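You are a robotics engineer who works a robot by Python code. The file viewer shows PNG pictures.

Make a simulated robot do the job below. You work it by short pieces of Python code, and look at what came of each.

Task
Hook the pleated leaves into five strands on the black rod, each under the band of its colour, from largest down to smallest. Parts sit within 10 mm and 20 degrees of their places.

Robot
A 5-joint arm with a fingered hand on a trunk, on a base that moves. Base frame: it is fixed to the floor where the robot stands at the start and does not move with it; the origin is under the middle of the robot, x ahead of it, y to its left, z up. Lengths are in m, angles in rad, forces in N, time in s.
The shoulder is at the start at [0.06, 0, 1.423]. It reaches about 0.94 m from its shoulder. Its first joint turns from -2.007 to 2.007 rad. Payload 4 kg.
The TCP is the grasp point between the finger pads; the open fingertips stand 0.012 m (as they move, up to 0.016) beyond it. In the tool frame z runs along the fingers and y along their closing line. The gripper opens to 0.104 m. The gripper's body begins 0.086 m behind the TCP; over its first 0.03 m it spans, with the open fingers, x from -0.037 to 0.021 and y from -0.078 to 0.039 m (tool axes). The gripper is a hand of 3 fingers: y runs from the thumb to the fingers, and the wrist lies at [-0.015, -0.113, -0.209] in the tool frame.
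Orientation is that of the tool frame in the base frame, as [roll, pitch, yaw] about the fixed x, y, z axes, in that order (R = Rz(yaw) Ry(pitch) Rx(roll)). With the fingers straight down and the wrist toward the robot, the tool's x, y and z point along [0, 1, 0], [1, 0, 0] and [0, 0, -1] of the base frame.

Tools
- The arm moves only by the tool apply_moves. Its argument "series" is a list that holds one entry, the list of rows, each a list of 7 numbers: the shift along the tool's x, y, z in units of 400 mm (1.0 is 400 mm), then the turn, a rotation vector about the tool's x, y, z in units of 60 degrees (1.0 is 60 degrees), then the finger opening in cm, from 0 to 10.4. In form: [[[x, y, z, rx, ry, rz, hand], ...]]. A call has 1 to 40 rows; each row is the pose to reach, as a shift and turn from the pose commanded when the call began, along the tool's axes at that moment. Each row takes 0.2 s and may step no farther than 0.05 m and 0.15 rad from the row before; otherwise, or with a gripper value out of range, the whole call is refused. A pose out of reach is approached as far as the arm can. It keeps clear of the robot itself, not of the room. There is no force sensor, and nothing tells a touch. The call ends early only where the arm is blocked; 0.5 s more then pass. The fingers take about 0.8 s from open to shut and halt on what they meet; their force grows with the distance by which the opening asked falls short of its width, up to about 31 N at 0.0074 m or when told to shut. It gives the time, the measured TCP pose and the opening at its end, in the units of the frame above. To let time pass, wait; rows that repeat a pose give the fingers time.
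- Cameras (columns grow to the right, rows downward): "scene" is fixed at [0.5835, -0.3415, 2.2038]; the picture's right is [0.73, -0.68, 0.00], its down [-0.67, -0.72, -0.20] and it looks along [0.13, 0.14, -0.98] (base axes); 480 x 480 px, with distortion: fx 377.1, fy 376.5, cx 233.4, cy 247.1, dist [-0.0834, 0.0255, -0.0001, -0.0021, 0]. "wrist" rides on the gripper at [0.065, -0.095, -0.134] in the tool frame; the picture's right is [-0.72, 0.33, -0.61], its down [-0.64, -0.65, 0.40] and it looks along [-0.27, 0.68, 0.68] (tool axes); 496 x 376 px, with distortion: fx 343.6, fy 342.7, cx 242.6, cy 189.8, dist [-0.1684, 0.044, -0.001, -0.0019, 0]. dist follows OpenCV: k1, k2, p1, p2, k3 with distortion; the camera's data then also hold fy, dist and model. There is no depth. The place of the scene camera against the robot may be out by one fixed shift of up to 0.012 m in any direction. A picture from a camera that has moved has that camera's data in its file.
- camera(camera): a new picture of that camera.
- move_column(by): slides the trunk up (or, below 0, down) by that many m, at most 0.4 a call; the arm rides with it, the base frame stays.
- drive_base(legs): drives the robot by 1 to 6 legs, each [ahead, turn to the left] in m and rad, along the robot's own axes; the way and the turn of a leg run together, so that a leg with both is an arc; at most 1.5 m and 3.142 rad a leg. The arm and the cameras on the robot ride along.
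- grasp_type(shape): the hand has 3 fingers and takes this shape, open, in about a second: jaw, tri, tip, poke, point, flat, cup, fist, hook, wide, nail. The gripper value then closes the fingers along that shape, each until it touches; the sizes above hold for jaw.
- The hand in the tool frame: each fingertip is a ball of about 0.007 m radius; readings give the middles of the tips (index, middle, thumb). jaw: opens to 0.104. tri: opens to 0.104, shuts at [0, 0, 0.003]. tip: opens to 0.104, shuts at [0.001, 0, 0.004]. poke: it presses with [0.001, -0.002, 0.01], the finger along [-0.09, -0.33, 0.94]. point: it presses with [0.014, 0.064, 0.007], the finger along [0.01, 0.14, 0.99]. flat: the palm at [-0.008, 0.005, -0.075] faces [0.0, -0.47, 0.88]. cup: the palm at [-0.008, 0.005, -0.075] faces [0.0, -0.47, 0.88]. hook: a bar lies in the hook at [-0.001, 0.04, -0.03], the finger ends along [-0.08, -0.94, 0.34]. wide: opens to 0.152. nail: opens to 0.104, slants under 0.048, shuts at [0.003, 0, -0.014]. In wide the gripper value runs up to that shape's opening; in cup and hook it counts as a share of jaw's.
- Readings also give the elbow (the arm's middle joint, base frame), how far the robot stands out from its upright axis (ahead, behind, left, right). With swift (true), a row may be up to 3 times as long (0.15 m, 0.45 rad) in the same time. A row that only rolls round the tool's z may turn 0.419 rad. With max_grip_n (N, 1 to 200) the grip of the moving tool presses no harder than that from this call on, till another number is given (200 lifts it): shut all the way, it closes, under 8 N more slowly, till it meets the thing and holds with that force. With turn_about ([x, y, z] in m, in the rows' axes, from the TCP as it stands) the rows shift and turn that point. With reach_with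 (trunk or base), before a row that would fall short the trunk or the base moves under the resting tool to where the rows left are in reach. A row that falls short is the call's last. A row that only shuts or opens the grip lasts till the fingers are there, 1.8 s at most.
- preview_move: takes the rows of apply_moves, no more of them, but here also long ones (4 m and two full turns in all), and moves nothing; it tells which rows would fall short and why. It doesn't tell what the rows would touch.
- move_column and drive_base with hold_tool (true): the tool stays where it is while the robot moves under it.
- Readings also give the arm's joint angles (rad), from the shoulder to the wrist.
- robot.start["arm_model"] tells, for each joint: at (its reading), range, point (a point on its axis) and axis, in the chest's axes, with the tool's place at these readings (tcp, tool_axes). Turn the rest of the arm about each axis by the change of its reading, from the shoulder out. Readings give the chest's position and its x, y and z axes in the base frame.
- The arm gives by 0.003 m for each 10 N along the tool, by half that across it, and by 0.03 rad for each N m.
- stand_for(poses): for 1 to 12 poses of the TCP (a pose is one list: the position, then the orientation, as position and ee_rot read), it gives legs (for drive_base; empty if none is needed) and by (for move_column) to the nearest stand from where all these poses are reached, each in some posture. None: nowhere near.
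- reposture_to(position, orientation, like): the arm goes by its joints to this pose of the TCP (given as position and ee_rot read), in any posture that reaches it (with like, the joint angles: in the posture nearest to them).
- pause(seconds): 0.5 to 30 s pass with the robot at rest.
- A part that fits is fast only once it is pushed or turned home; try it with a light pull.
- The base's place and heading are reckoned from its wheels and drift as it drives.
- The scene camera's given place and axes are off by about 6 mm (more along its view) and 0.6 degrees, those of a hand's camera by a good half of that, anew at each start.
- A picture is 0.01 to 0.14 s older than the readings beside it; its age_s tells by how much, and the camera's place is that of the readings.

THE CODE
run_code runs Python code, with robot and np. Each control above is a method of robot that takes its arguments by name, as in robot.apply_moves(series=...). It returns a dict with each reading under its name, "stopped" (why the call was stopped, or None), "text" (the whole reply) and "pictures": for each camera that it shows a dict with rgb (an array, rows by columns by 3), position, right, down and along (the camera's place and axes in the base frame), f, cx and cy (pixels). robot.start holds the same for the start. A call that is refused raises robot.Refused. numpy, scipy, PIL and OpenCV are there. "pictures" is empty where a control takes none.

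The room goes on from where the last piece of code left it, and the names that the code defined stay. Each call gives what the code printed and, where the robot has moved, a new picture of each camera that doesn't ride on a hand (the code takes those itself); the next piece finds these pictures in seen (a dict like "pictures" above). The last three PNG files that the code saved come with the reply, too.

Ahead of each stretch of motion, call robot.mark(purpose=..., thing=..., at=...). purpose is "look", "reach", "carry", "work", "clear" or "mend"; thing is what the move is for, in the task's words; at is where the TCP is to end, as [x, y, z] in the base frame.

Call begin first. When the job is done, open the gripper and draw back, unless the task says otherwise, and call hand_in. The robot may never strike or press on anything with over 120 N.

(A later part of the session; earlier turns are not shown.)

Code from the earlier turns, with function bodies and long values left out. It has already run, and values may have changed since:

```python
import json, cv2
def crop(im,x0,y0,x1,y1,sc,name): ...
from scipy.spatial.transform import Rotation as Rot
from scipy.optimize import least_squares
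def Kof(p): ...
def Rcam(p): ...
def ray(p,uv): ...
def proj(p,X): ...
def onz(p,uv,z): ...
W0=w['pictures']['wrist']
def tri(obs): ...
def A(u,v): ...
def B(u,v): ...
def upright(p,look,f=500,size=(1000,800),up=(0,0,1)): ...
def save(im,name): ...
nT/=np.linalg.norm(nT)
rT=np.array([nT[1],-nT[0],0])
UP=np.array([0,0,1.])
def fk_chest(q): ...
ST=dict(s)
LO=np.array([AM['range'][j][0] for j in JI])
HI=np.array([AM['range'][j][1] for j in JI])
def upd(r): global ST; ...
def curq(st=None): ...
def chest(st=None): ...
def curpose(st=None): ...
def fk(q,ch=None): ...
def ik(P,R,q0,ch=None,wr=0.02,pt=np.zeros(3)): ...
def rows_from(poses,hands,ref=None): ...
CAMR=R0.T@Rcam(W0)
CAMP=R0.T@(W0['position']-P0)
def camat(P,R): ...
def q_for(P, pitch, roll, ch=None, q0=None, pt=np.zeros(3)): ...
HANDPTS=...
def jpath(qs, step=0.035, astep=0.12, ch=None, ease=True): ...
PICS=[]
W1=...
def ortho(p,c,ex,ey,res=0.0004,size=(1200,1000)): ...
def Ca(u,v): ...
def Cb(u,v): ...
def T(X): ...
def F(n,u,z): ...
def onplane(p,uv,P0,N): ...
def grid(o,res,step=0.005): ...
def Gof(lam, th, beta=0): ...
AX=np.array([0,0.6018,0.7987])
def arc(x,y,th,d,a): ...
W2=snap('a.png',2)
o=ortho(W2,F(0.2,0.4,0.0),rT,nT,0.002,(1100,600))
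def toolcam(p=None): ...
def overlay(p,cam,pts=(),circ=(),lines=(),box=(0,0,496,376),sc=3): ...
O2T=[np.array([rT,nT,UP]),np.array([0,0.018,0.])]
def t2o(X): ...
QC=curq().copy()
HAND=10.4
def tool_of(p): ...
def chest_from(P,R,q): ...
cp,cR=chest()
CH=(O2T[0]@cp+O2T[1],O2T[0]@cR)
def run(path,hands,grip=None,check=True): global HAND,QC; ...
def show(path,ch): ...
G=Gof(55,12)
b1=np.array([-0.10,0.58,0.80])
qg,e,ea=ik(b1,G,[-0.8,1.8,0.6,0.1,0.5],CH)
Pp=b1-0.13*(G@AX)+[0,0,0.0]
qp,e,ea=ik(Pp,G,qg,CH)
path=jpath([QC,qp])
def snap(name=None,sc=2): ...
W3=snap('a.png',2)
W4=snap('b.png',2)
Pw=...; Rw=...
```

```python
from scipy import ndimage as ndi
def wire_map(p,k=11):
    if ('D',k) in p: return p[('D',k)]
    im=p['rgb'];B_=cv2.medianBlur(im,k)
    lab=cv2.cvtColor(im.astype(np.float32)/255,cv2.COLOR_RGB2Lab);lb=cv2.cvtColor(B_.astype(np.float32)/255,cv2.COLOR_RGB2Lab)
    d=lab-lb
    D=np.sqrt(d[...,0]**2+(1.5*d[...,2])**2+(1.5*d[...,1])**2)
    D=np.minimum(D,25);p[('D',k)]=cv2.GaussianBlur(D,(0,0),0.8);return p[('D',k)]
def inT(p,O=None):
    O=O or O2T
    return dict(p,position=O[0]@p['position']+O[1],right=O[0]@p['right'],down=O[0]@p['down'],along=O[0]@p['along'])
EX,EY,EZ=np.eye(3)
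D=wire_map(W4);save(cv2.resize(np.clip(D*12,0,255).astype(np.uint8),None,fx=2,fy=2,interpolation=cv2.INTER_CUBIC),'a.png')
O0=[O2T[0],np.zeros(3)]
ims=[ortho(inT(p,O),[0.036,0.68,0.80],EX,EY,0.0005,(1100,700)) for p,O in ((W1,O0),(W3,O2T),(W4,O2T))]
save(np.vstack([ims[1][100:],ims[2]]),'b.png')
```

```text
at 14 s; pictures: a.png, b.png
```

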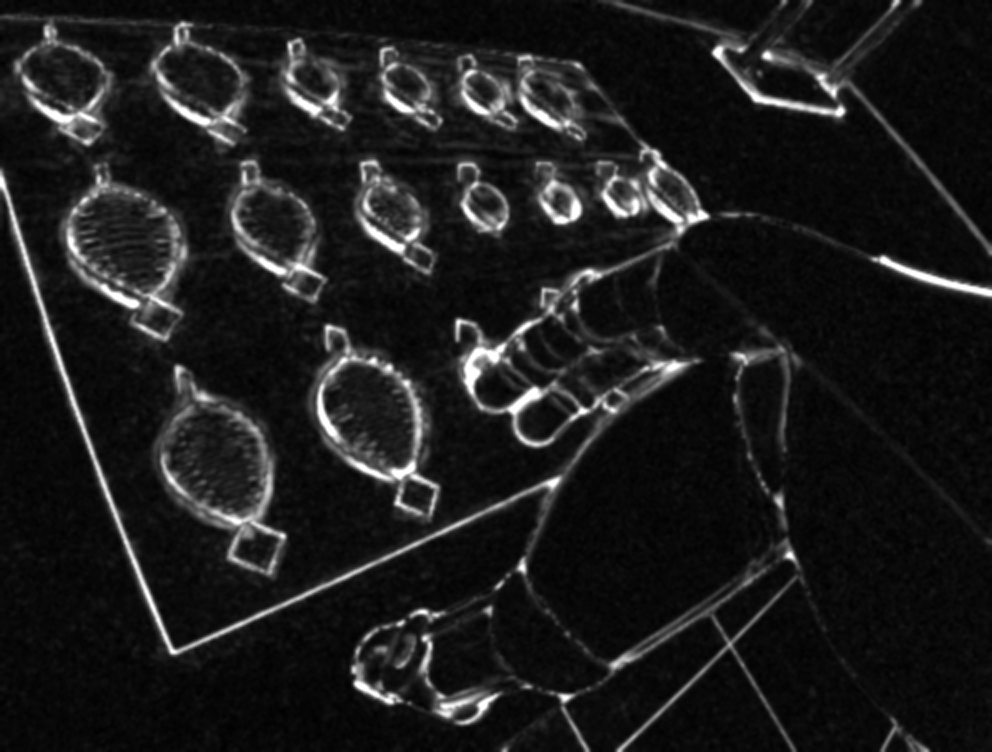

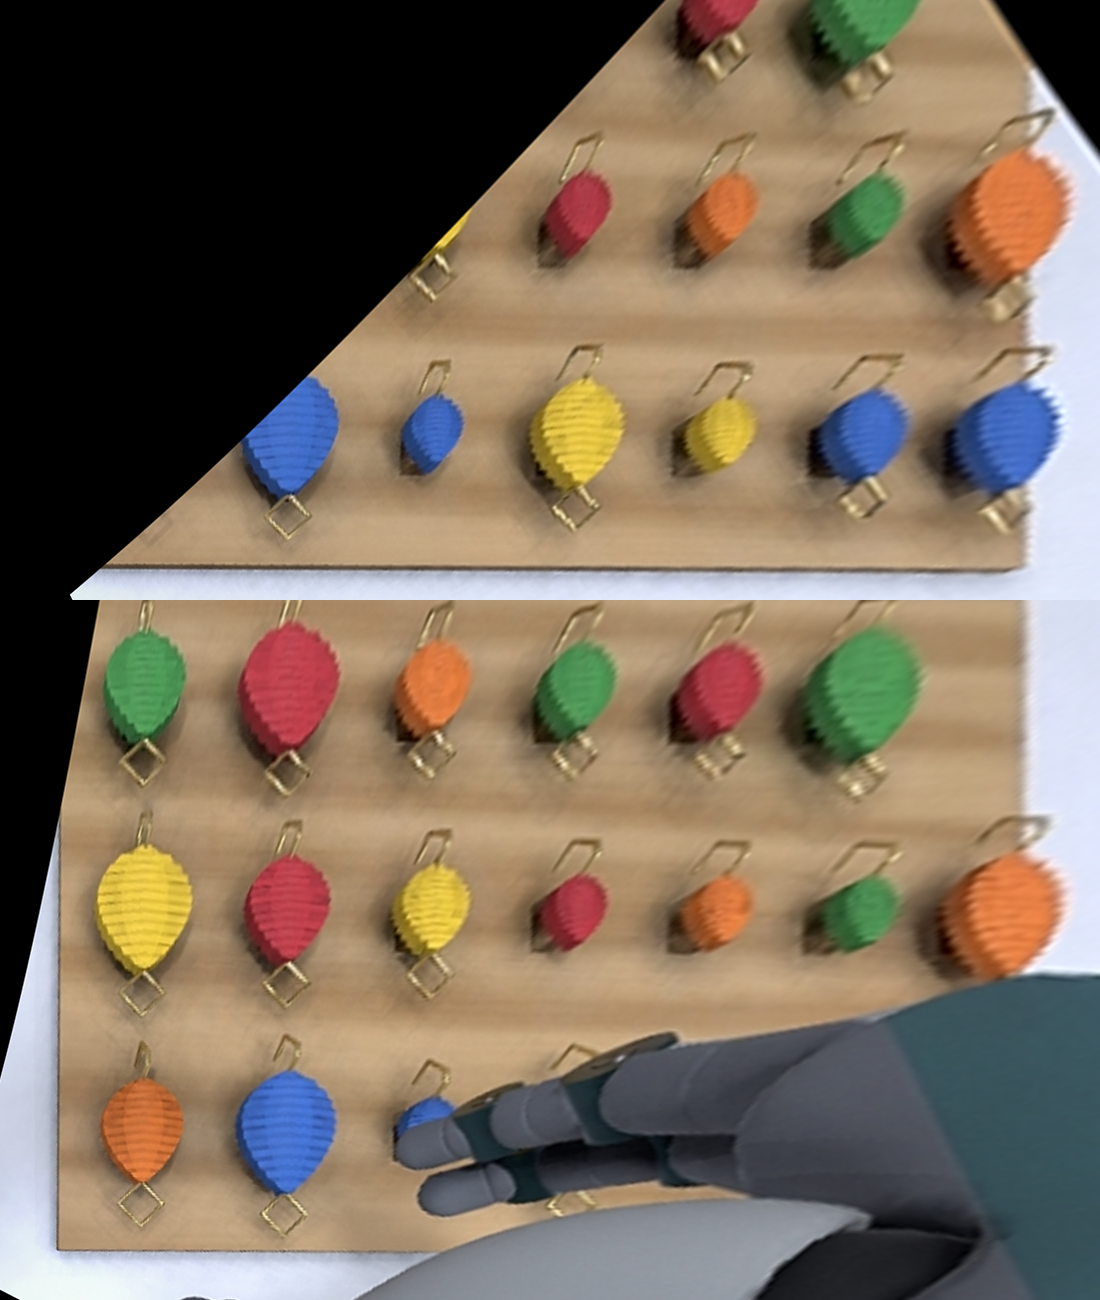

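```python
GRID={'o2':(0,0),'b1':(1,0),'b4':(2,0),'y2':(3,0),'y4':(4,0),'b3':(5,0),'b2':(6,0),
'y1':(0,1),'r2':(1,1),'y3':(2,1),'r4':(3,1),'o4':(4,1),'g4':(5,1),'o1':(6,1),
'g2':(0,2),'r1':(1,2),'o3':(2,2),'g3':(3,2),'r3':(4,2),'g1':(5,2)}
ZL=0.80
M=dict(dx=0.072,dy=0.110,hl=np.array([0.030,0.0255,0.021,0.0165]),rw=0.011,rh=0.011,rz=0.0,ro=0.0,
       hook=np.array([[0.0,0.0],[0.0055,0.009],[0.0105,0.010],[0.021,0.0],[0.013,-0.008]]))
def leafpos(k,M_=None):
    M_=M_ or M;i,j=GRID[k];return np.array([-0.10+(i-1)*M_['dx'],0.58+j*M_['dy'],ZL])
def ring_pts(sz,M_=None):
    M_=M_ or M;y=-M_['hl'][sz-1]-M_['ro'];rw,rh,z=M_['rw'],M_['rh'],M_['rz']
    return np.array([[0,y,z],[rw,y-rh,z],[0,y-2*rh,z],[-rw,y-rh,z],[0,y,z]])
def hook_pts(sz,M_=None):
    M_=M_ or M;h=M_['hook'];return np.c_[np.zeros(len(h)),h[:,0]+M_['hl'][sz-1],h[:,1]]
def segs_of(P): return np.stack([P[:-1],P[1:]],1)
def leaf_segs(sz,M_=None):
    S=segs_of(hook_pts(sz,M_))
    return S if sz==4 else np.concatenate([S,segs_of(ring_pts(sz,M_))])
def board_segs(keys,M_=None): return np.concatenate([leaf_segs(int(k[1]),M_)+leafpos(k,M_) for k in keys])
def lab_of(p):
    if 'lab' not in p: p['lab']=cv2.cvtColor(p['rgb'].astype(np.float32)/255,cv2.COLOR_RGB2Lab)
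    return p['lab']
def colour_mask(p):
    lab=lab_of(p);ch=np.hypot(lab[...,1],lab[...,2]);hue=np.degrees(np.arctan2(lab[...,2],lab[...,1]))%360
    m=(ch>38)|((ch>22)&((hue>120)|(hue<40)))
    m&=~((hue>170)&(hue<250))
    return cv2.morphologyEx(m.astype(np.uint8),cv2.MORPH_OPEN,np.ones((4,4),np.uint8))>0
HANDPOLY=np.array([[496,140],[440,122],[365,102],[335,110],[285,132],[245,160],[228,195],[250,230],[255,270],[235,290],[170,315],[160,376],[496,376]],np.int32)
def bad_mask(p,poly=None):
    m=cv2.dilate(colour_mask(p).astype(np.uint8),np.ones((5,5),np.uint8))
    cv2.fillPoly(m,[HANDPOLY if poly is None else poly],1)
    m[:4]=1;m[-4:]=1;m[:,:4]=1;m[:,-4:]=1
    return m>0
def pj(cam,X):
    X=np.asarray(X,float);c=(X-cam['position'])@Rcam(cam)
    z=np.maximum(c[...,2],1e-3);x=c[...,0]/z;y=c[...,1]/z;r2=np.minimum(x*x+y*y,2.0)
    k1,k2,p1,p2,k3=cam['dist'];k=1+k1*r2+k2*r2*r2
    return np.stack([(x*k+2*p1*x*y+p2*(r2+2*x*x))*cam['f']+cam['cx'],(y*k+p1*(r2+2*y*y)+2*p2*x*y)*cam['fy']+cam['cy']],-1)
def samp(D,uv): return ndi.map_coordinates(D,[uv[...,1],uv[...,0]],order=1,mode='constant',cval=0)
def measure(D,bad,cam,S,rng=3,minlen=4,thr=4,parts=((0.15,0.85),)):
    out=[];offs=np.arange(-rng,rng+.01,0.25);ok=(~bad).astype(np.float32)
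    for i,(a,b) in enumerate(S):
        ua,ub=pj(cam,a),pj(cam,b);Ln=np.linalg.norm(ub-ua)
        if Ln<minlen: continue
        nrm=np.array([-(ub-ua)[1],(ub-ua)[0]])/Ln
        for t0,t1 in parts:
            ts=np.linspace(t0,t1,9);uv=pj(cam,a+ts[:,None]*(b-a));g=samp(ok,uv)>0.99
            if g.sum()<4: continue
            pr=samp(D,uv[g][None]+offs[:,None,None]*nrm).mean(1);j=pr.argmax()
            if j==0 or j==len(offs)-1 or pr[j]<thr: continue
            wgt=np.clip(pr-0.6*pr[j],0,None)*(abs(offs-offs[j])<2.1);o=(wgt*offs).sum()/wgt.sum()
            tm=ts[g].mean();out.append((i,tm,*(pj(cam,a+tm*(b-a))+o*nrm),*nrm,min(1,np.sqrt(Ln*g.mean()*(t1-t0)/7))))
    return np.array(out).reshape(-1,7)
def resid(cam,S,m):
    i=m[:,0].astype(int);X=S[i,0]+m[:,1:2]*(S[i,1]-S[i,0])
    return ((pj(cam,X)-m[:,2:4])*m[:,4:6]).sum(1)*m[:,6]
def movecam(cam,x,c=None):
    R=Rot.from_rotvec(x[3:6]).as_matrix();c=cam['position'] if c is None else c
    return dict(cam,position=c+R@(cam['position']-c)+x[:3],right=R@cam['right'],down=R@cam['down'],along=R@cam['along'])
def coarse(D,bad,cam,S,rng=0.02,step=0.001,axes=(EX,EY)):
    X=(S[:,0,None]+np.linspace(.15,.85,5)[None,:,None]*(S[:,1]-S[:,0])[:,None]).reshape(-1,3)
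    Dm=cv2.GaussianBlur(np.minimum(D,14)*(~bad),(0,0),0.8);g=np.arange(-rng,rng+1e-9,step)
    sh=g[:,None,None]*axes[0]+g[None,:,None]*axes[1]
    sc=samp(Dm,pj(cam,X[None,None]+sh[:,:,None])).sum(-1);i,j=np.unravel_index(sc.argmax(),sc.shape)
    return sh[i,j],sc.max()/np.median(sc)
keys=list(GRID)
views=[W1,W3,W4];cams=[]
for p,O in zip(views,(O0,O2T,O2T)):
    D=wire_map(p);p['bad']=bad_mask(p);cam=inT(p,O)
    near=[k for k in keys if np.linalg.norm(leafpos(k)-cam['position'])<0.38]
    sh,qv=coarse(D,p['bad'],cam,board_segs(near));print(sh,qv,near)
    cam=movecam(cam,np.r_[-sh,0,0,0])
    for it,(ks,rng) in enumerate([(near,3),(near,3),(keys,3),(keys,2.5),(keys,2)]):
        S=board_segs(ks);m=measure(D,p['bad'],cam,S,rng)
        o=least_squares(lambda x:np.r_[resid(movecam(cam,x),S,m),x[:3]/0.02,x[3:]/0.05],np.zeros(6),loss='soft_l1',f_scale=0.5,x_scale=1e-3)
        cam=movecam(cam,o.x)
    print(len(m),np.sqrt(np.mean(o.fun**2)));cams.append(cam)
def pack(M): return np.r_[M['hl'],M['rw'],M['rh'],M['ro'],M['hook'].ravel(),M['dy']]
def unpack(v): return dict(M,hl=v[:4],rw=v[4],rh=v[5],ro=v[6],hook=v[7:17].reshape(5,2),dy=v[17])
v0=pack(M)
for it in range(4):
    S=board_segs(keys);ms=[measure(wire_map(p),p['bad'],c,S,2) for p,c in zip(views,cams)]
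    def f(x):
        M_=unpack(x[:18]);S=board_segs(keys,M_)
        return np.concatenate([resid(movecam(c,x[18+6*i:24+6*i]),S,m) for i,(c,m) in enumerate(zip(cams,ms))]+[(x[:18]-v0)/0.003])
    o=least_squares(f,np.r_[pack(M),np.zeros(18)],loss='soft_l1',f_scale=0.5,x_scale=1e-3)
    M=unpack(o.x[:18]);cams=[movecam(c,o.x[18+6*i:24+6*i]) for i,c in enumerate(cams)]
print(np.sqrt(np.mean(o.fun**2)),M)
for p,O,c in zip(views,(O0,O2T,O2T),cams):
    g=inT(p,O);print(c['position']-g['position'],np.degrees(Rot.from_matrix(Rcam(c)@Rcam(g).T).as_rotvec()))
save(overlay(W4,cams[2],lines=list(board_segs(keys)),box=(20,70,280,300),sc=5),'a.png')
```

```text
[ 0.001 -0.006  0.   ] 2.6448138 ['o2', 'b1', 'b4', 'y2', 'y4', 'b3', 'y1', 'r2', 'y3', 'r4']
71 0.5007414301933607
[0.005 0.007 0.   ] 2.9288292 ['o2', 'b1', 'b4', 'y2', 'y1']
52 0.4729535486683646
[0.003 0.009 0.   ] 3.8983438 ['o2', 'b1', 'b4', 'y1', 'r2']
85 0.48587490600764816
0.24062748798366096 {'dx': 0.072, 'dy': np.float64(0.11025089876720919), 'hl': array([0.0297, 0.0249, 0.0202, 0.0167]), 'rw': np.float64(0.011116331505202595), 'rh': np.float64(0.010541096542198779), 'rz': 0.0, 'ro': np.float64(-0.0008003074369580033), 'hook': array([[-0.0002,  0.0001],
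       [ 0.0059,  0.0084],
       [ 0.0102,  0.0093],
       [ 0.0204, -0.0001],
       [ 0.0129, -0.0079]])}
[0.0018 0.0053 0.0016] [ 0.0341 -0.1243  0.773 ]
[-0.004  -0.0073  0.0023] [-0.2548  0.132   0.3299]
[-0.0033 -0.0075  0.0006] [-0.258  -0.0914  0.2995]
at 14 s; pictures: a.png
```

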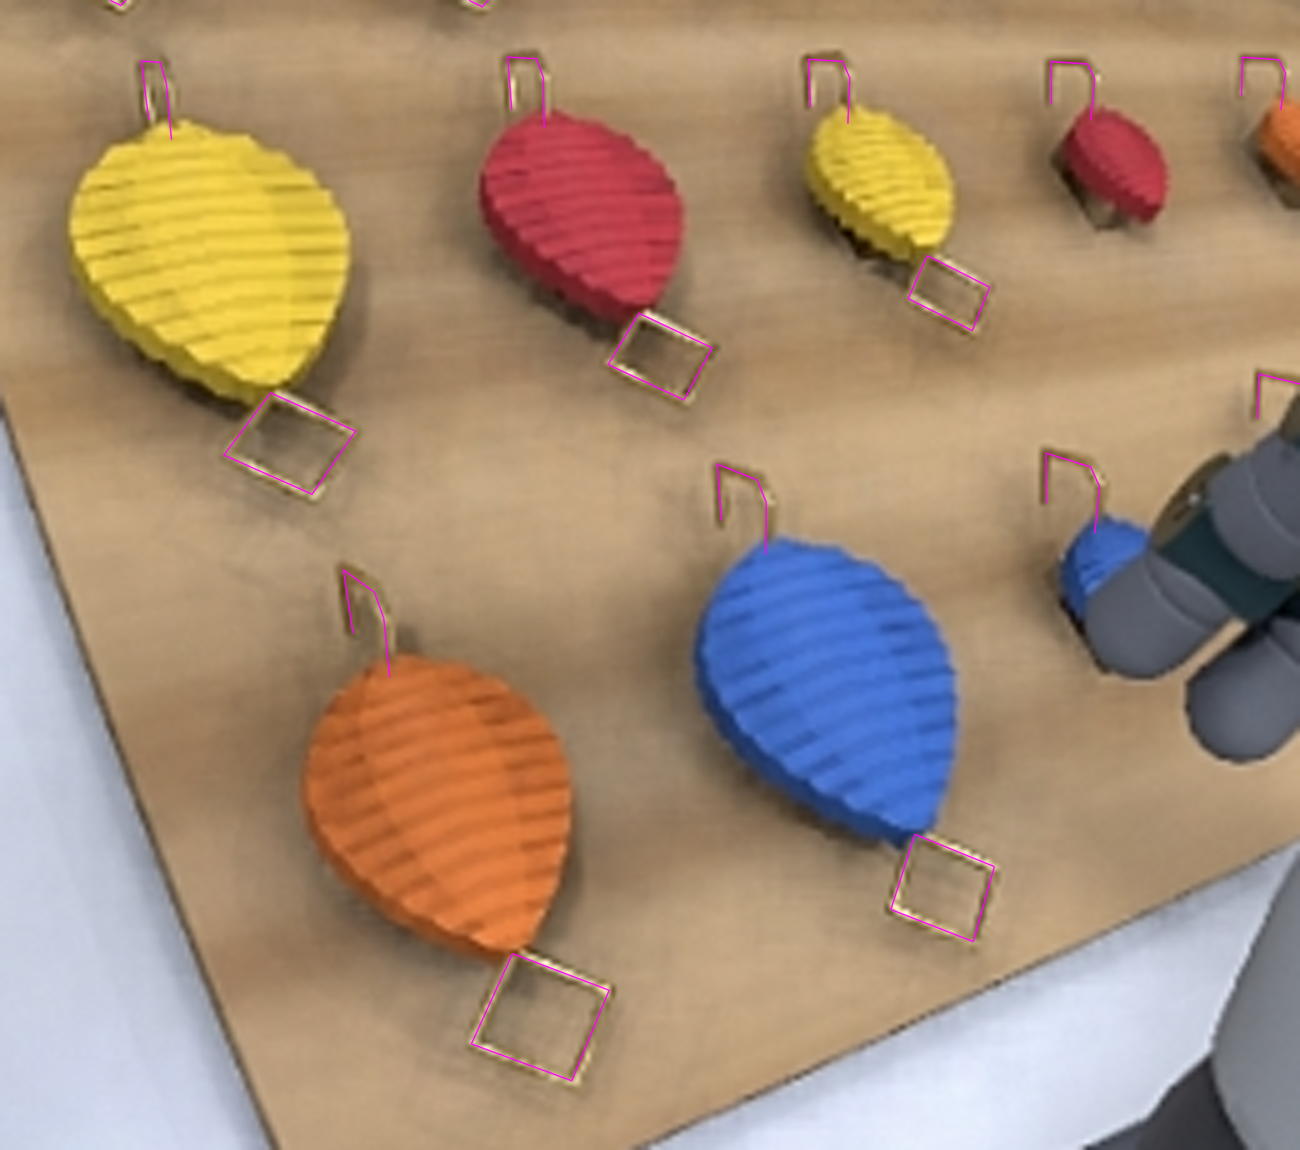

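```python
HUE={'r':25,'o':55,'y':90,'g':142,'b':290}
def leaf_field(p,c):
    lab=lab_of(p);a,b=lab[...,1],lab[...,2];L=np.maximum(lab[...,0],8)
    k=60/(L+16)
    if c=='b': v=-b*k;return v,14
    if c=='g': v=-a*k;return v,13
    if c=='r': v=a*k;return v,30
    if c=='o': v=a*k;return v,19
    if c=='y': v=b*k;return v,34
def leaf_contour(p,c,uv0,rad,up=4):
    v,th=leaf_field(p,c)
    x0,y0=int(max(0,uv0[0]-rad)),int(max(0,uv0[1]-rad));x1,y1=int(min(496,uv0[0]+rad)),int(min(376,uv0[1]+rad))
    if x1-x0<6 or y1-y0<6: return None
    vv=cv2.resize(v[y0:y1,x0:x1],None,fx=up,fy=up,interpolation=cv2.INTER_CUBIC)
    m=cv2.morphologyEx((vv>th).astype(np.uint8),cv2.MORPH_OPEN,cv2.getStructuringElement(cv2.MORPH_ELLIPSE,(4*up+1,4*up+1)))
    n,lb,st,ce=cv2.connectedComponentsWithStats(m)
    if n<2: return None
    c0=(np.array(uv0)-[x0,y0])*up
    j=1+np.argmax(st[1:,4]/(1+(np.linalg.norm(ce[1:]-c0,axis=1)/(0.4*rad*up))**4))
    cs,_=cv2.findContours((lb==j).astype(np.uint8),cv2.RETR_EXTERNAL,cv2.CHAIN_APPROX_NONE)
    C=max(cs,key=len)[:,0].astype(float)
    return (C+.5)/up-.5+[x0,y0]
from scipy.interpolate import PchipInterpolator
SK=np.array([-1,-.85,-.6,-.3,0,.2,.5,.75,.9,1.])
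BM=dict(f=np.array([.08,.3,.62,.87,.98,1,.9,.66,.42,.08]),W=np.array([.023,.0195,.016,.0125]),hl=np.array([.030,.0255,.021,.0167]),t1=0.004,t2=0.004,d1=0.006,d2=0.006)
def body_pts(sz,B_=None):
    B_=B_ or BM;ss=np.sin(np.linspace(-np.pi/2,np.pi/2,41));w=PchipInterpolator(SK,B_['f'])(ss)*B_['W'][sz-1];y=ss*B_['hl'][sz-1];out=[]
    for sg in (-1,1):
        out+= [np.c_[sg*w,y,np.full(41,B_['t1'])],np.c_[sg*w,y,np.full(41,-B_['t2'])],np.c_[sg*w*.4,y*.9,np.full(41,B_['d1'])],np.c_[sg*w*.4,y*.9,np.full(41,-B_['d2'])]]
    return np.concatenate(out)
ANG=np.linspace(0,2*np.pi,32,endpoint=False);DIRS=np.c_[np.cos(ANG),np.sin(ANG)]
obs=[]
hp=np.zeros((376,496),np.uint8);cv2.fillPoly(hp,[HANDPOLY],1);hp[:3]=1;hp[-3:]=1;hp[:,:3]=1;hp[:,-3:]=1
dbg=[]
for p,c in zip(views,cams):
    o=cv2.resize(p['rgb'],None,fx=3,fy=3,interpolation=cv2.INTER_CUBIC)
    for k in keys:
        uv=pj(c,body_pts(int(k[1]))+leafpos(k))
        if uv.min()<4 or uv[:,0].max()>491 or uv[:,1].max()>371 or hp[uv[:,1].astype(int),uv[:,0].astype(int)].any(): continue
        C=leaf_contour(p,k[0],uv.mean(0),np.ptp(uv,axis=0).max()*0.5+6)
        if C is None: continue
        obs.append((k,c,(C@DIRS.T).max(0)));cv2.polylines(o,[((C+.5)*3-.5).round().astype(np.int32)],True,(255,255,255),1)
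    dbg.append(o)
def pb(B_): return np.r_[B_['f']*0.02,B_['W'],B_['hl'],B_['t1'],B_['t2'],B_['d1'],B_['d2']]
def ub_(v): return dict(f=v[:10]/0.02,W=v[10:14],hl=v[14:18],t1=v[18],t2=v[19],d1=v[20],d2=v[21])
v0=pb(BM)
def f(v):
    B_=ub_(v);bp=[body_pts(i,B_) for i in (1,2,3,4)]
    return np.concatenate([(pj(c,bp[int(k[1])-1]+leafpos(k))@DIRS.T).max(0)-h for k,c,h in obs]+[(v-v0)/0.003,[(v[5]-0.02)*1e5]])
o=least_squares(f,v0,loss='soft_l1',f_scale=0.5,x_scale=1e-3);BM=ub_(o.x);print(len(obs),np.sqrt(np.mean(o.fun**2)),BM)
rr=o.fun[:32*len(obs)].reshape(-1,32)
for c in 'roygb': print(c,np.mean([r_.mean() for r_,ob in zip(rr,obs) if ob[0][0]==c]).round(2),np.mean([r_.std() for r_,ob in zip(rr,obs) if ob[0][0]==c]).round(2))
save(dbg[2][:900,:1100],'a.png')
# side profile of the near leaves
save(np.vstack([grid(ortho(cams[1],leafpos(k),EY,EZ,0.0001,(1200,450)),0.0001) for k in ('y4','b3')]),'b.png')
```

```text
36 0.560126500600669 {'f': array([-0.    ,  0.3313,  0.6053,  0.8358,  0.9729,  1.    ,  0.9262,  0.7483,  0.5598,  0.4012]), 'W': array([0.0228, 0.0194, 0.0159, 0.0126]), 'hl': array([0.0282, 0.0238, 0.019 , 0.0151]), 't1': np.float64(0.0030839194007317595), 't2': np.float64(0.0035064171954035353), 'd1': np.float64(0.005713797622985491), 'd2': np.float64(0.004247356295814118)}
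r 0.08 0.46
o 0.12 0.52
y 0.19 0.63
g -0.06 0.39
b -0.37 0.56
at 14 s; pictures: a.png, b.png
```

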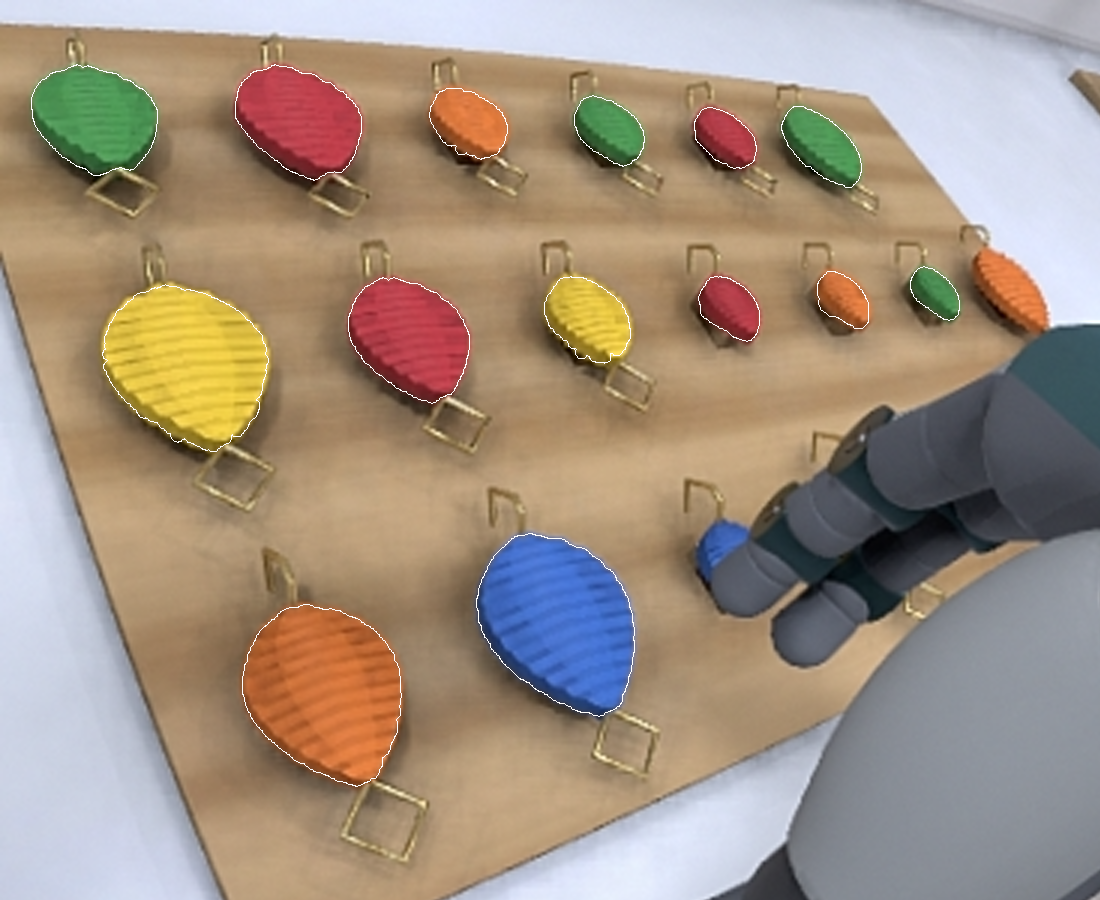

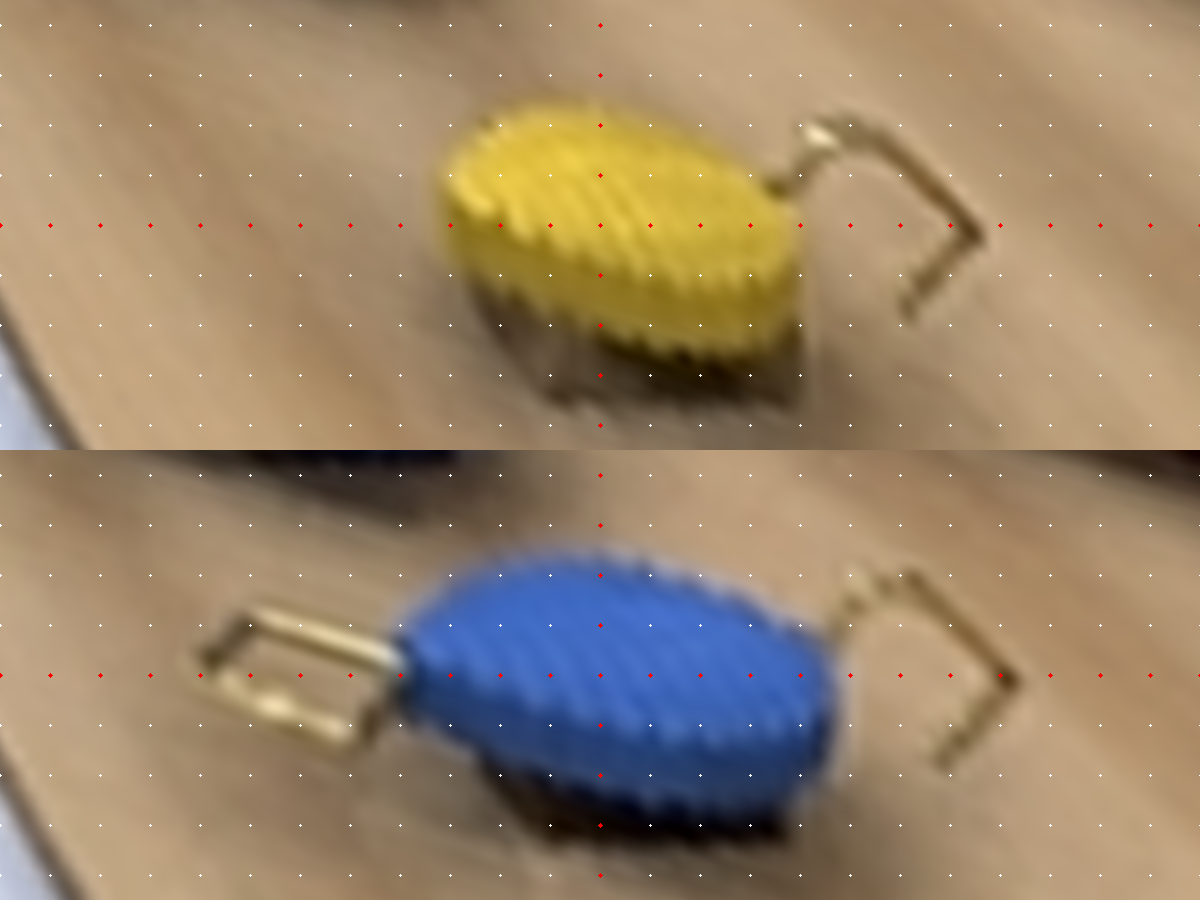

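```python
def edge_at(cam,z,c,along,across,half=0.05):
    o=ortho(cam,[c[0],c[1],z],across,along,0.0002,(200,int(half/0.0001)))
    lab=cv2.cvtColor(o.astype(np.float32)/255,cv2.COLOR_RGB2Lab).mean(0)
    g=np.abs(np.gradient(lab[:,0]));j=g.argmax();return (j-100)*0.0002
for z in (0.79,0.785,0.78):
    print(z,'left edge',[round(-0.21+edge_at(c,z,(-0.21,0.63),EY,EX),4) for c in (cams[0],cams[2])],
      'far edge',[round(0.87+edge_at(c,z,(-0.1,0.87),EX,EY),4) for c in (cams[0],cams[2])])
print([c['position'] for c in cams])
print('table edge',[onz(cams[1],[(336,2),(300,62),(260,142),(200,262),(141,370)],z)[:,1] for z in (0.78,0.775)])
print('stand base',onz(cams[2],[(357,24),(377,49),(421,55)],0.785))
def outline(sz):
    ss=np.sin(np.linspace(-np.pi/2,np.pi/2,201));w=PchipInterpolator(SK,BM['f'])(ss)*BM['W'][sz-1];y=ss*BM['hl'][sz-1]
    return np.r_[np.c_[w,y],np.c_[-w,y][::-1]]
def contacts(sz,lam,xs=(0.006,-0.011,0.0),c=(0,0),rad=0.007):
    lam=np.radians(lam);yv=np.array([np.sin(lam),np.cos(lam)]);xv=np.array([-np.cos(lam),np.sin(lam)])
    O=outline(sz)-c;a=O@xv;b=O@yv;out=[]
    for x,sg in zip(xs,(1,1,-1)):
        k=abs(a-x)<rad;t=sg*b[k]+np.sqrt(rad**2-(a[k]-x)**2);j=t.argmax()
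        out.append((sg*t[j],np.degrees(np.arcsin((x-a[k][j])/rad))))
    return np.array(out)
for sz in (1,2,3,4):
    for lam in (45,55,65):
        for cx in (-0.003,0,0.003):
            l=np.radians(lam);c=cx*np.array([-np.cos(l),np.sin(l)]);k=contacts(sz,lam,c=c)
            print(sz,lam,cx,(k[:,0]*1000).round(1),k[:,1].round())
```

```text
0.79 left edge [np.float64(-0.2088), np.float64(-0.2124)] far edge [np.float64(0.8674), np.float64(0.8682)]
0.785 left edge [np.float64(-0.212), np.float64(-0.2116)] far edge [np.float64(0.877), np.float64(0.8758)]
0.78 left edge [np.float64(-0.215), np.float64(-0.2106)] far edge [np.float64(0.8864), np.float64(0.8832)]
[array([-0.0662,  0.4225,  1.023 ]), array([-0.2022,  0.3889,  1.0252]), array([-0.2549,  0.4893,  1.0464])]
table edge [array([0.4247, 0.4332, 0.4307, 0.4289, 0.4308]), array([0.4254, 0.4341, 0.4316, 0.4297, 0.4317])]
stand base [[0.6843 0.9647 0.785 ]
 [0.6692 0.8614 0.785 ]
 [1.0426 0.8729 0.785 ]]
1 45 -0.003 [ 34.1  27.7 -28.9] [ -5. -37.   7.]
1 45 0 [ 34.1  29.6 -28.5] [  1. -29.  11.]
1 45 0.003 [ 34.   31.2 -27.9] [  4. -28.  10.]
1 55 -0.003 [ 33.1  26.5 -28. ] [ -2. -40.   2.]
1 55 0 [ 33.2  28.6 -28. ] [ -0. -32.   4.]
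1 55 0.003 [ 33.   30.1 -27.7] [  6. -22.   5.]
1 65 -0.003 [ 32.1  25.4 -27.7] [ -9. -37.  -6.]
1 65 0 [ 32.2  27.5 -27.9] [  2. -33.  -1.]
1 65 0.003 [ 32.   29.2 -27.9] [  7. -27.   0.]
2 45 -0.003 [ 30.   23.2 -25.7] [ -2. -40.   8.]
2 45 0 [ 29.9  25.4 -25.2] [  2. -30.   9.]
2 45 0.003 [ 29.7  27.1 -24.7] [  5. -28.  11.]
2 55 -0.003 [ 29.2  22.1 -24.8] [ -3. -43.   1.]
2 55 0 [ 29.2  24.5 -24.8] [  3. -33.   3.]
2 55 0.003 [ 28.9  26.2 -24.5] [  9. -26.   8.]
2 65 -0.003 [ 28.4  21.3 -24.5] [ -6. -40.  -6.]
2 65 0 [ 28.4  23.5 -24.7] [  5. -34.  -1.]
2 65 0.003 [ 28.   25.4 -24.7] [ 10. -27.   1.]
3 45 -0.003 [ 25.5  18.3 -22.1] [  0. -47.   5.]
3 45 0 [ 25.4  20.9 -21.7] [  5. -36.   8.]
3 45 0.003 [ 25.   22.7 -21.2] [  9. -28.  10.]
3 55 -0.003 [ 24.9  17.4 -21.4] [ -0. -45.  -0.]
3 55 0 [ 24.8  20.1 -21.4] [  5. -39.   1.]
3 55 0.003 [ 24.3  22.1 -21.2] [ 14. -28.   7.]
3 65 -0.003 [ 24.4  16.6 -21.2] [ -1. -48.  -6.]
3 65 0 [ 24.2  19.4 -21.4] [  8. -37.  -2.]
3 65 0.003 [ 23.7  21.4 -21.4] [ 13. -30.   2.]
4 45 -0.003 [ 21.7  13.3 -19.1] [  2. -55.   4.]
4 45 0 [ 21.5  16.7 -18.7] [  7. -41.   8.]
4 45 0.003 [ 21.   18.8 -18.2] [ 16. -30.  11.]
4 55 -0.003 [ 21.3  12.6 -18.5] [  1. -55.  -1.]
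4 55 0 [ 21.   16.  -18.5] [  9. -44.   3.]
4 55 0.003 [ 20.3  18.3 -18.2] [ 15. -32.   9.]
4 65 -0.003 [ 20.8  12.1 -18.2] [  1. -52.  -8.]
4 65 0 [ 20.5  15.4 -18.5] [  9. -44.  -2.]
4 65 0.003 [ 19.9  17.7 -18.5] [ 18. -33.   2.]
at 14 s; pictures: none, as the robot has not moved
```

```python
ONBOARD=list(GRID)
def set_O2T(p,camT):
    # planar odometry correction that puts this picture's camera where the fit found it
    global O2T
    g=inT(p);a=Rot.from_matrix(Rcam(camT)@Rcam(g).T).as_rotvec()[2]
    R=Rot.from_rotvec([0,0,a]).as_matrix()@O2T[0];t=camT['position']-R@p['position'];t[2]=O2T[1][2];O2T=[R,t]
def loc_board(p,rng=0.02,poly=None,verbose=True):
    D=wire_map(p);bad=bad_mask(p,poly);g=cam=inT(p)
    ds=sorted(ONBOARD,key=lambda k:np.linalg.norm(leafpos(k)-cam['position']))
    near=[k for i,k in enumerate(ds) if i<3 or np.linalg.norm(leafpos(k)-cam['position'])<0.38]
    sh,qv=coarse(D,bad,cam,board_segs(near),rng)
    cam=movecam(cam,np.r_[-sh,0,0,0])
    for ks,r_ in [(near,3),(near,3),(ds,3),(ds,2.5),(ds,2)]:
        S=board_segs(ks);m=measure(D,bad,cam,S,r_)
        def f(x):
            c=movecam(cam,x);rv=Rot.from_matrix(Rcam(c)@Rcam(g).T).as_rotvec()
            return np.r_[resid(c,S,m),x[:2]/0.05,0.3*(c['position'][2]-g['position'][2])/0.002,0.3*rv/[0.004,0.004,0.02]]
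        o=least_squares(f,np.zeros(6),loss='soft_l1',f_scale=0.5,x_scale=1e-3);cam=movecam(cam,o.x)
    if verbose: print('loc: q %.1f n %d rms %.2f'%(qv,len(m),np.sqrt(np.mean(o.fun[:len(m)]**2))),'d',cam['position']-g['position'],np.degrees(Rot.from_matrix(Rcam(cam)@Rcam(g).T).as_rotvec()).round(2))
    p['camT']={k:cam[k] for k in ('position','right','down','along')};return cam
def adopt(p,cam):
    global CH
    set_O2T(p,cam);CH=chest_from(*tool_of(cam),p['qc'])
for p,c in zip(views,cams): p['camT']={k:c[k] for k in ('position','right','down','along')}
adopt(W4,cams[2])
r=upd(robot.move_column(by=-0.31,hold_tool=True));print(r['text'])
QC=curq().copy()
W5=snap('a.png',2);c5=loc_board(W5);adopt(W5,c5);print(CH,tool_of(c5)[0])
```

```text
clock: 19.2
position: [0.4467, 0.267, 0.9014]
ee_rot: [3.141, -0.188, 0.83]
finger_gap: 0.0719
shape: jaw
fingertips: [[0.0061, 0.0429, 0.0043], [-0.0109, 0.0442, 0.004], [-0.0002, -0.043, 0.0039]]
joint angles: [-0.831, 0.578, 0.0, 1.97, 0.0, -0.075, 0.305]
elbow: [0.1266, 0.4117, 1.3785]
trunk travel left (down, up): [-0.626, 0.364]
robot x, y, heading: [-0.0748, 0.5784, -1.325]
stands out: [0.5, 0.286, 0.479, 0.326]
chest position: [-0.0779, 0.5734, 1.1142]
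chest axes: [[0.2407, -0.9706, 0.0], [0.9706, 0.2407, -0.0002], [0.0002, 0.0, 1.0]]
loc: q 4.1 n 78 rms 0.23 d [ 0.0002 -0.0001  0.0008] [-0.24 -0.05  0.  ]
(array([-0.5767,  0.0706,  1.1154]), array([[ 1.    , -0.0059,  0.    ],
       [ 0.0059,  1.    ,  0.0016],
       [-0.    , -0.0016,  1.    ]])) [-0.1541  0.5097  0.9029]
at 19 s; pictures: scene, a.png
```

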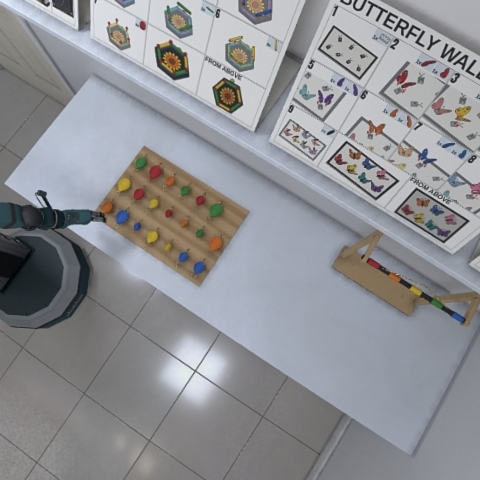

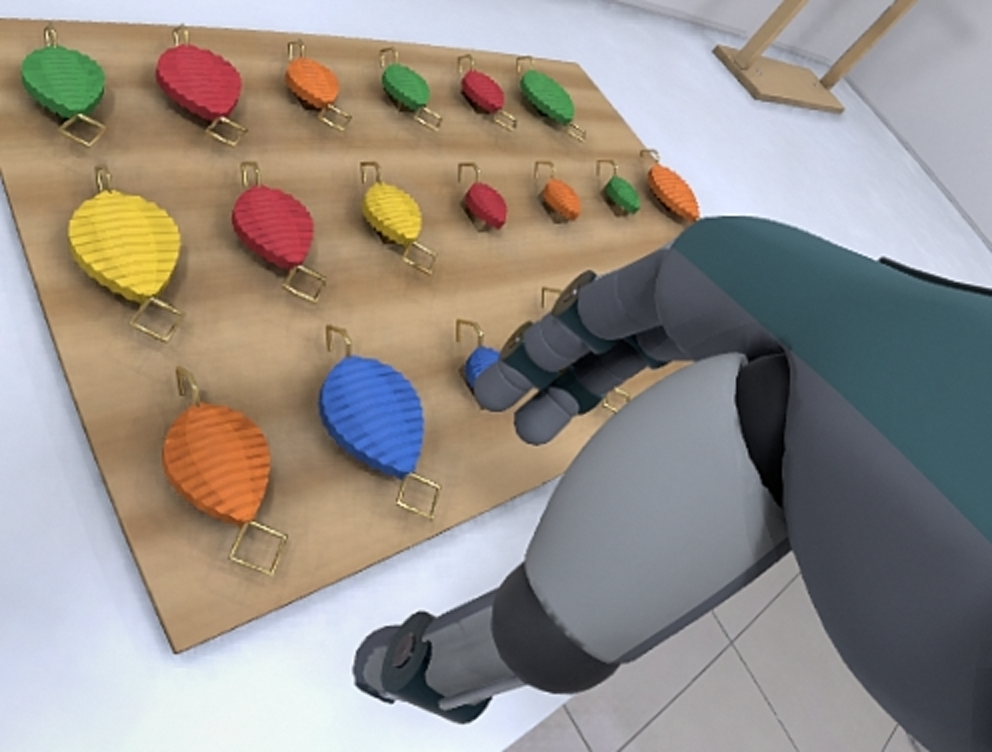

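```python
def ik_free(P,R,q0,ch,axis=EZ,pt=np.zeros(3),wf=1e-4):
    axis=np.array(axis,float)
    def f(q):
        p,r,_=fk(q,ch);rv=Rot.from_matrix(r@R.T).as_rotvec();a=rv@axis
        return np.r_[p+r@pt-P,0.1*(rv-a*axis),wf*a]
    o=least_squares(f,np.clip(q0,LO+0.011,HI-0.011),bounds=(LO+0.01,HI-0.01),xtol=1e-12,ftol=1e-14,gtol=1e-14)
    return o.x,np.linalg.norm(o.fun[:6]),np.degrees(o.fun[6]/wf)
GP=np.array([-0.003,0.002,0.004])   # leaf centre in the tool frame
def grasp_path(k,lam,th,gp=GP,dz=0.0,ch=None,q0=None):
    ch=ch or CH;G=Gof(lam,th);Lp=leafpos(k)+[0,0,dz]
    qg,e,dl=ik_free(Lp,G,QC if q0 is None else q0,ch,pt=gp);assert e<3e-4,e
    Rg=fk(qg,ch)[1];qs=[]
    for hgt in (0.04,0.02,0.008):
        q,e,_=ik_free(Lp+[0,0,hgt],Rg,qg,ch,pt=gp);qs.append(q)
    return qs+[qg],lam-dl
qs,lam=grasp_path('b1',55,12,dz=0.001);print(lam)
path=jpath([QC,qs[0],qs[1]],step=0.03)+qs[2:];show(path,CH)
robot.mark(purpose='reach',thing='largest blue leaf',at=t2o(fk(qs[-1],CH)[0]).tolist())
run(path,7.0)
W6=snap();c6=loc_board(W6,rng=0.004)
print('tool',tool_of(c6)[0],'plan',fk(QC,CH)[0],np.degrees(Rot.from_matrix(tool_of(c6)[1]@fk(QC,CH)[1].T).as_rotvec()))
P,R=tool_of(c6);tips=P+np.array(ST['fingertips'])@R.T;print(tips-leafpos('b1'))
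save(overlay(W6,c6,circ=[(t,0.007) for t in tips],lines=list(board_segs(ONBOARD)),box=(100,130,350,376),sc=4),'a.png')
```

```text
56.80289778251709
[-0.83  0.64  1.87 -0.05  0.32] [-0.1371  0.5324  0.9008] min z 0.889 wrist [-0.2   0.42  1.1 ] elbow [-0.36  0.24  1.37]
[-0.84  0.7   1.77 -0.03  0.33] [-0.1206  0.5548  0.895 ] min z 0.884 wrist [-0.19  0.44  1.09] elbow [-0.35  0.26  1.35]
[-0.84  0.78  1.68 -0.02  0.34] [-0.1068  0.5742  0.8803] min z 0.869 wrist [-0.17  0.46  1.08] elbow [-0.34  0.27  1.33]
[-0.84  0.86  1.61 -0.01  0.34] [-0.1022  0.5813  0.8538] min z 0.842 wrist [-0.17  0.47  1.05] elbow [-0.33  0.28  1.31]
[-0.84  0.92  1.59 -0.04  0.34] [-0.1028  0.5807  0.8255] min z 0.813 wrist [-0.17  0.47  1.03] elbow [-0.32  0.29  1.29]
[-0.84  0.94  1.58 -0.06  0.34] [-0.1028  0.5807  0.8135] min z 0.801 wrist [-0.17  0.47  1.02] elbow [-0.32  0.29  1.28]
[-0.84  0.96  1.58 -0.07  0.34] [-0.1028  0.5807  0.8055] min z 0.793 wrist [-0.17  0.47  1.01] elbow [-0.32  0.3   1.28]
t 20.9 dq [ 0.001  -0.0006  0.0039 -0.0066 -0.0062] gap 0.0701 trunk [-0.626, 0.364]
loc: q 1.5 n 60 rms 0.35 d [-0.0003 -0.      0.0005] [-0.24 -0.18 -0.06]
tool [-0.1025  0.5803  0.8046] plan [-0.1028  0.5807  0.8055] [-0.0804 -0.4735  0.2876]
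[[ 0.0288  0.0298  0.0022]
 [ 0.0397  0.0157 -0.0018]
 [-0.0386 -0.0229  0.0005]]
at 21 s; pictures: scene, a.png
```

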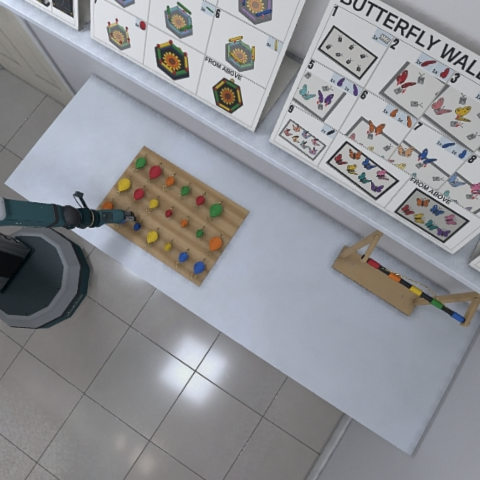

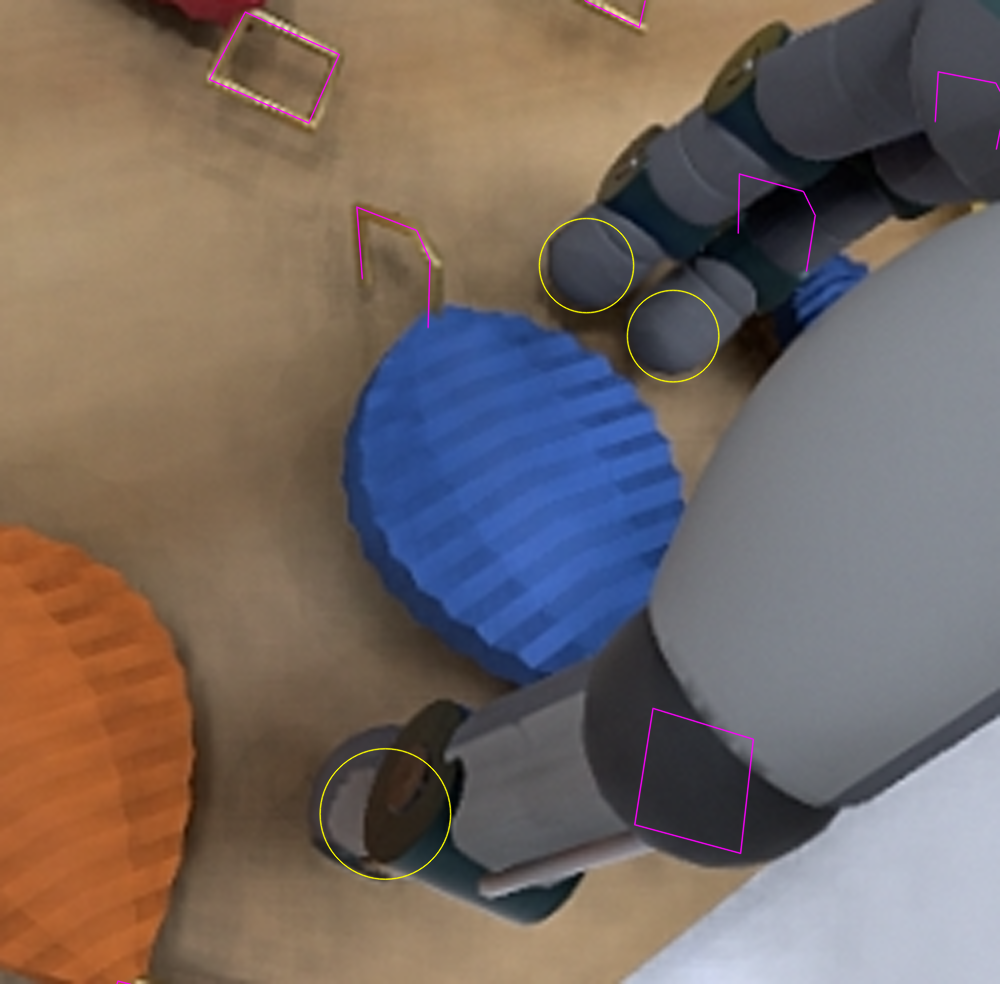

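```python
adopt(W6,c6)
r=run([QC],[3.0],grip=6);print(r['fingertips'])
W7=snap();c7=loc_board(W7,rng=0.003)
P,R=tool_of(c7);tips=P+np.array(ST['fingertips'])@R.T;print(tips-leafpos('b1'))
save(overlay(W7,c7,circ=[(t,0.007) for t in tips],lines=list(board_segs(['b1'])),box=(130,140,330,350),sc=5),'a.png')
```

```text
t 22.0 dq [ 0.001  -0.0006  0.0039 -0.0086 -0.0062] gap 0.0408 trunk [-0.626, 0.364]
[[0.0056, 0.0259, 0.0034], [-0.0116, 0.0252, 0.0035], [-0.0005, -0.03, 0.0023]]
loc: q 1.3 n 58 rms 0.40 d [ 0.0001 -0.0005  0.0011] [-0.23 -0.1   0.05]
[[ 0.0156  0.0192  0.003 ]
 [ 0.0243  0.0048 -0.0006]
 [-0.0276 -0.0168  0.0026]]
at 22 s; pictures: scene, a.png
```

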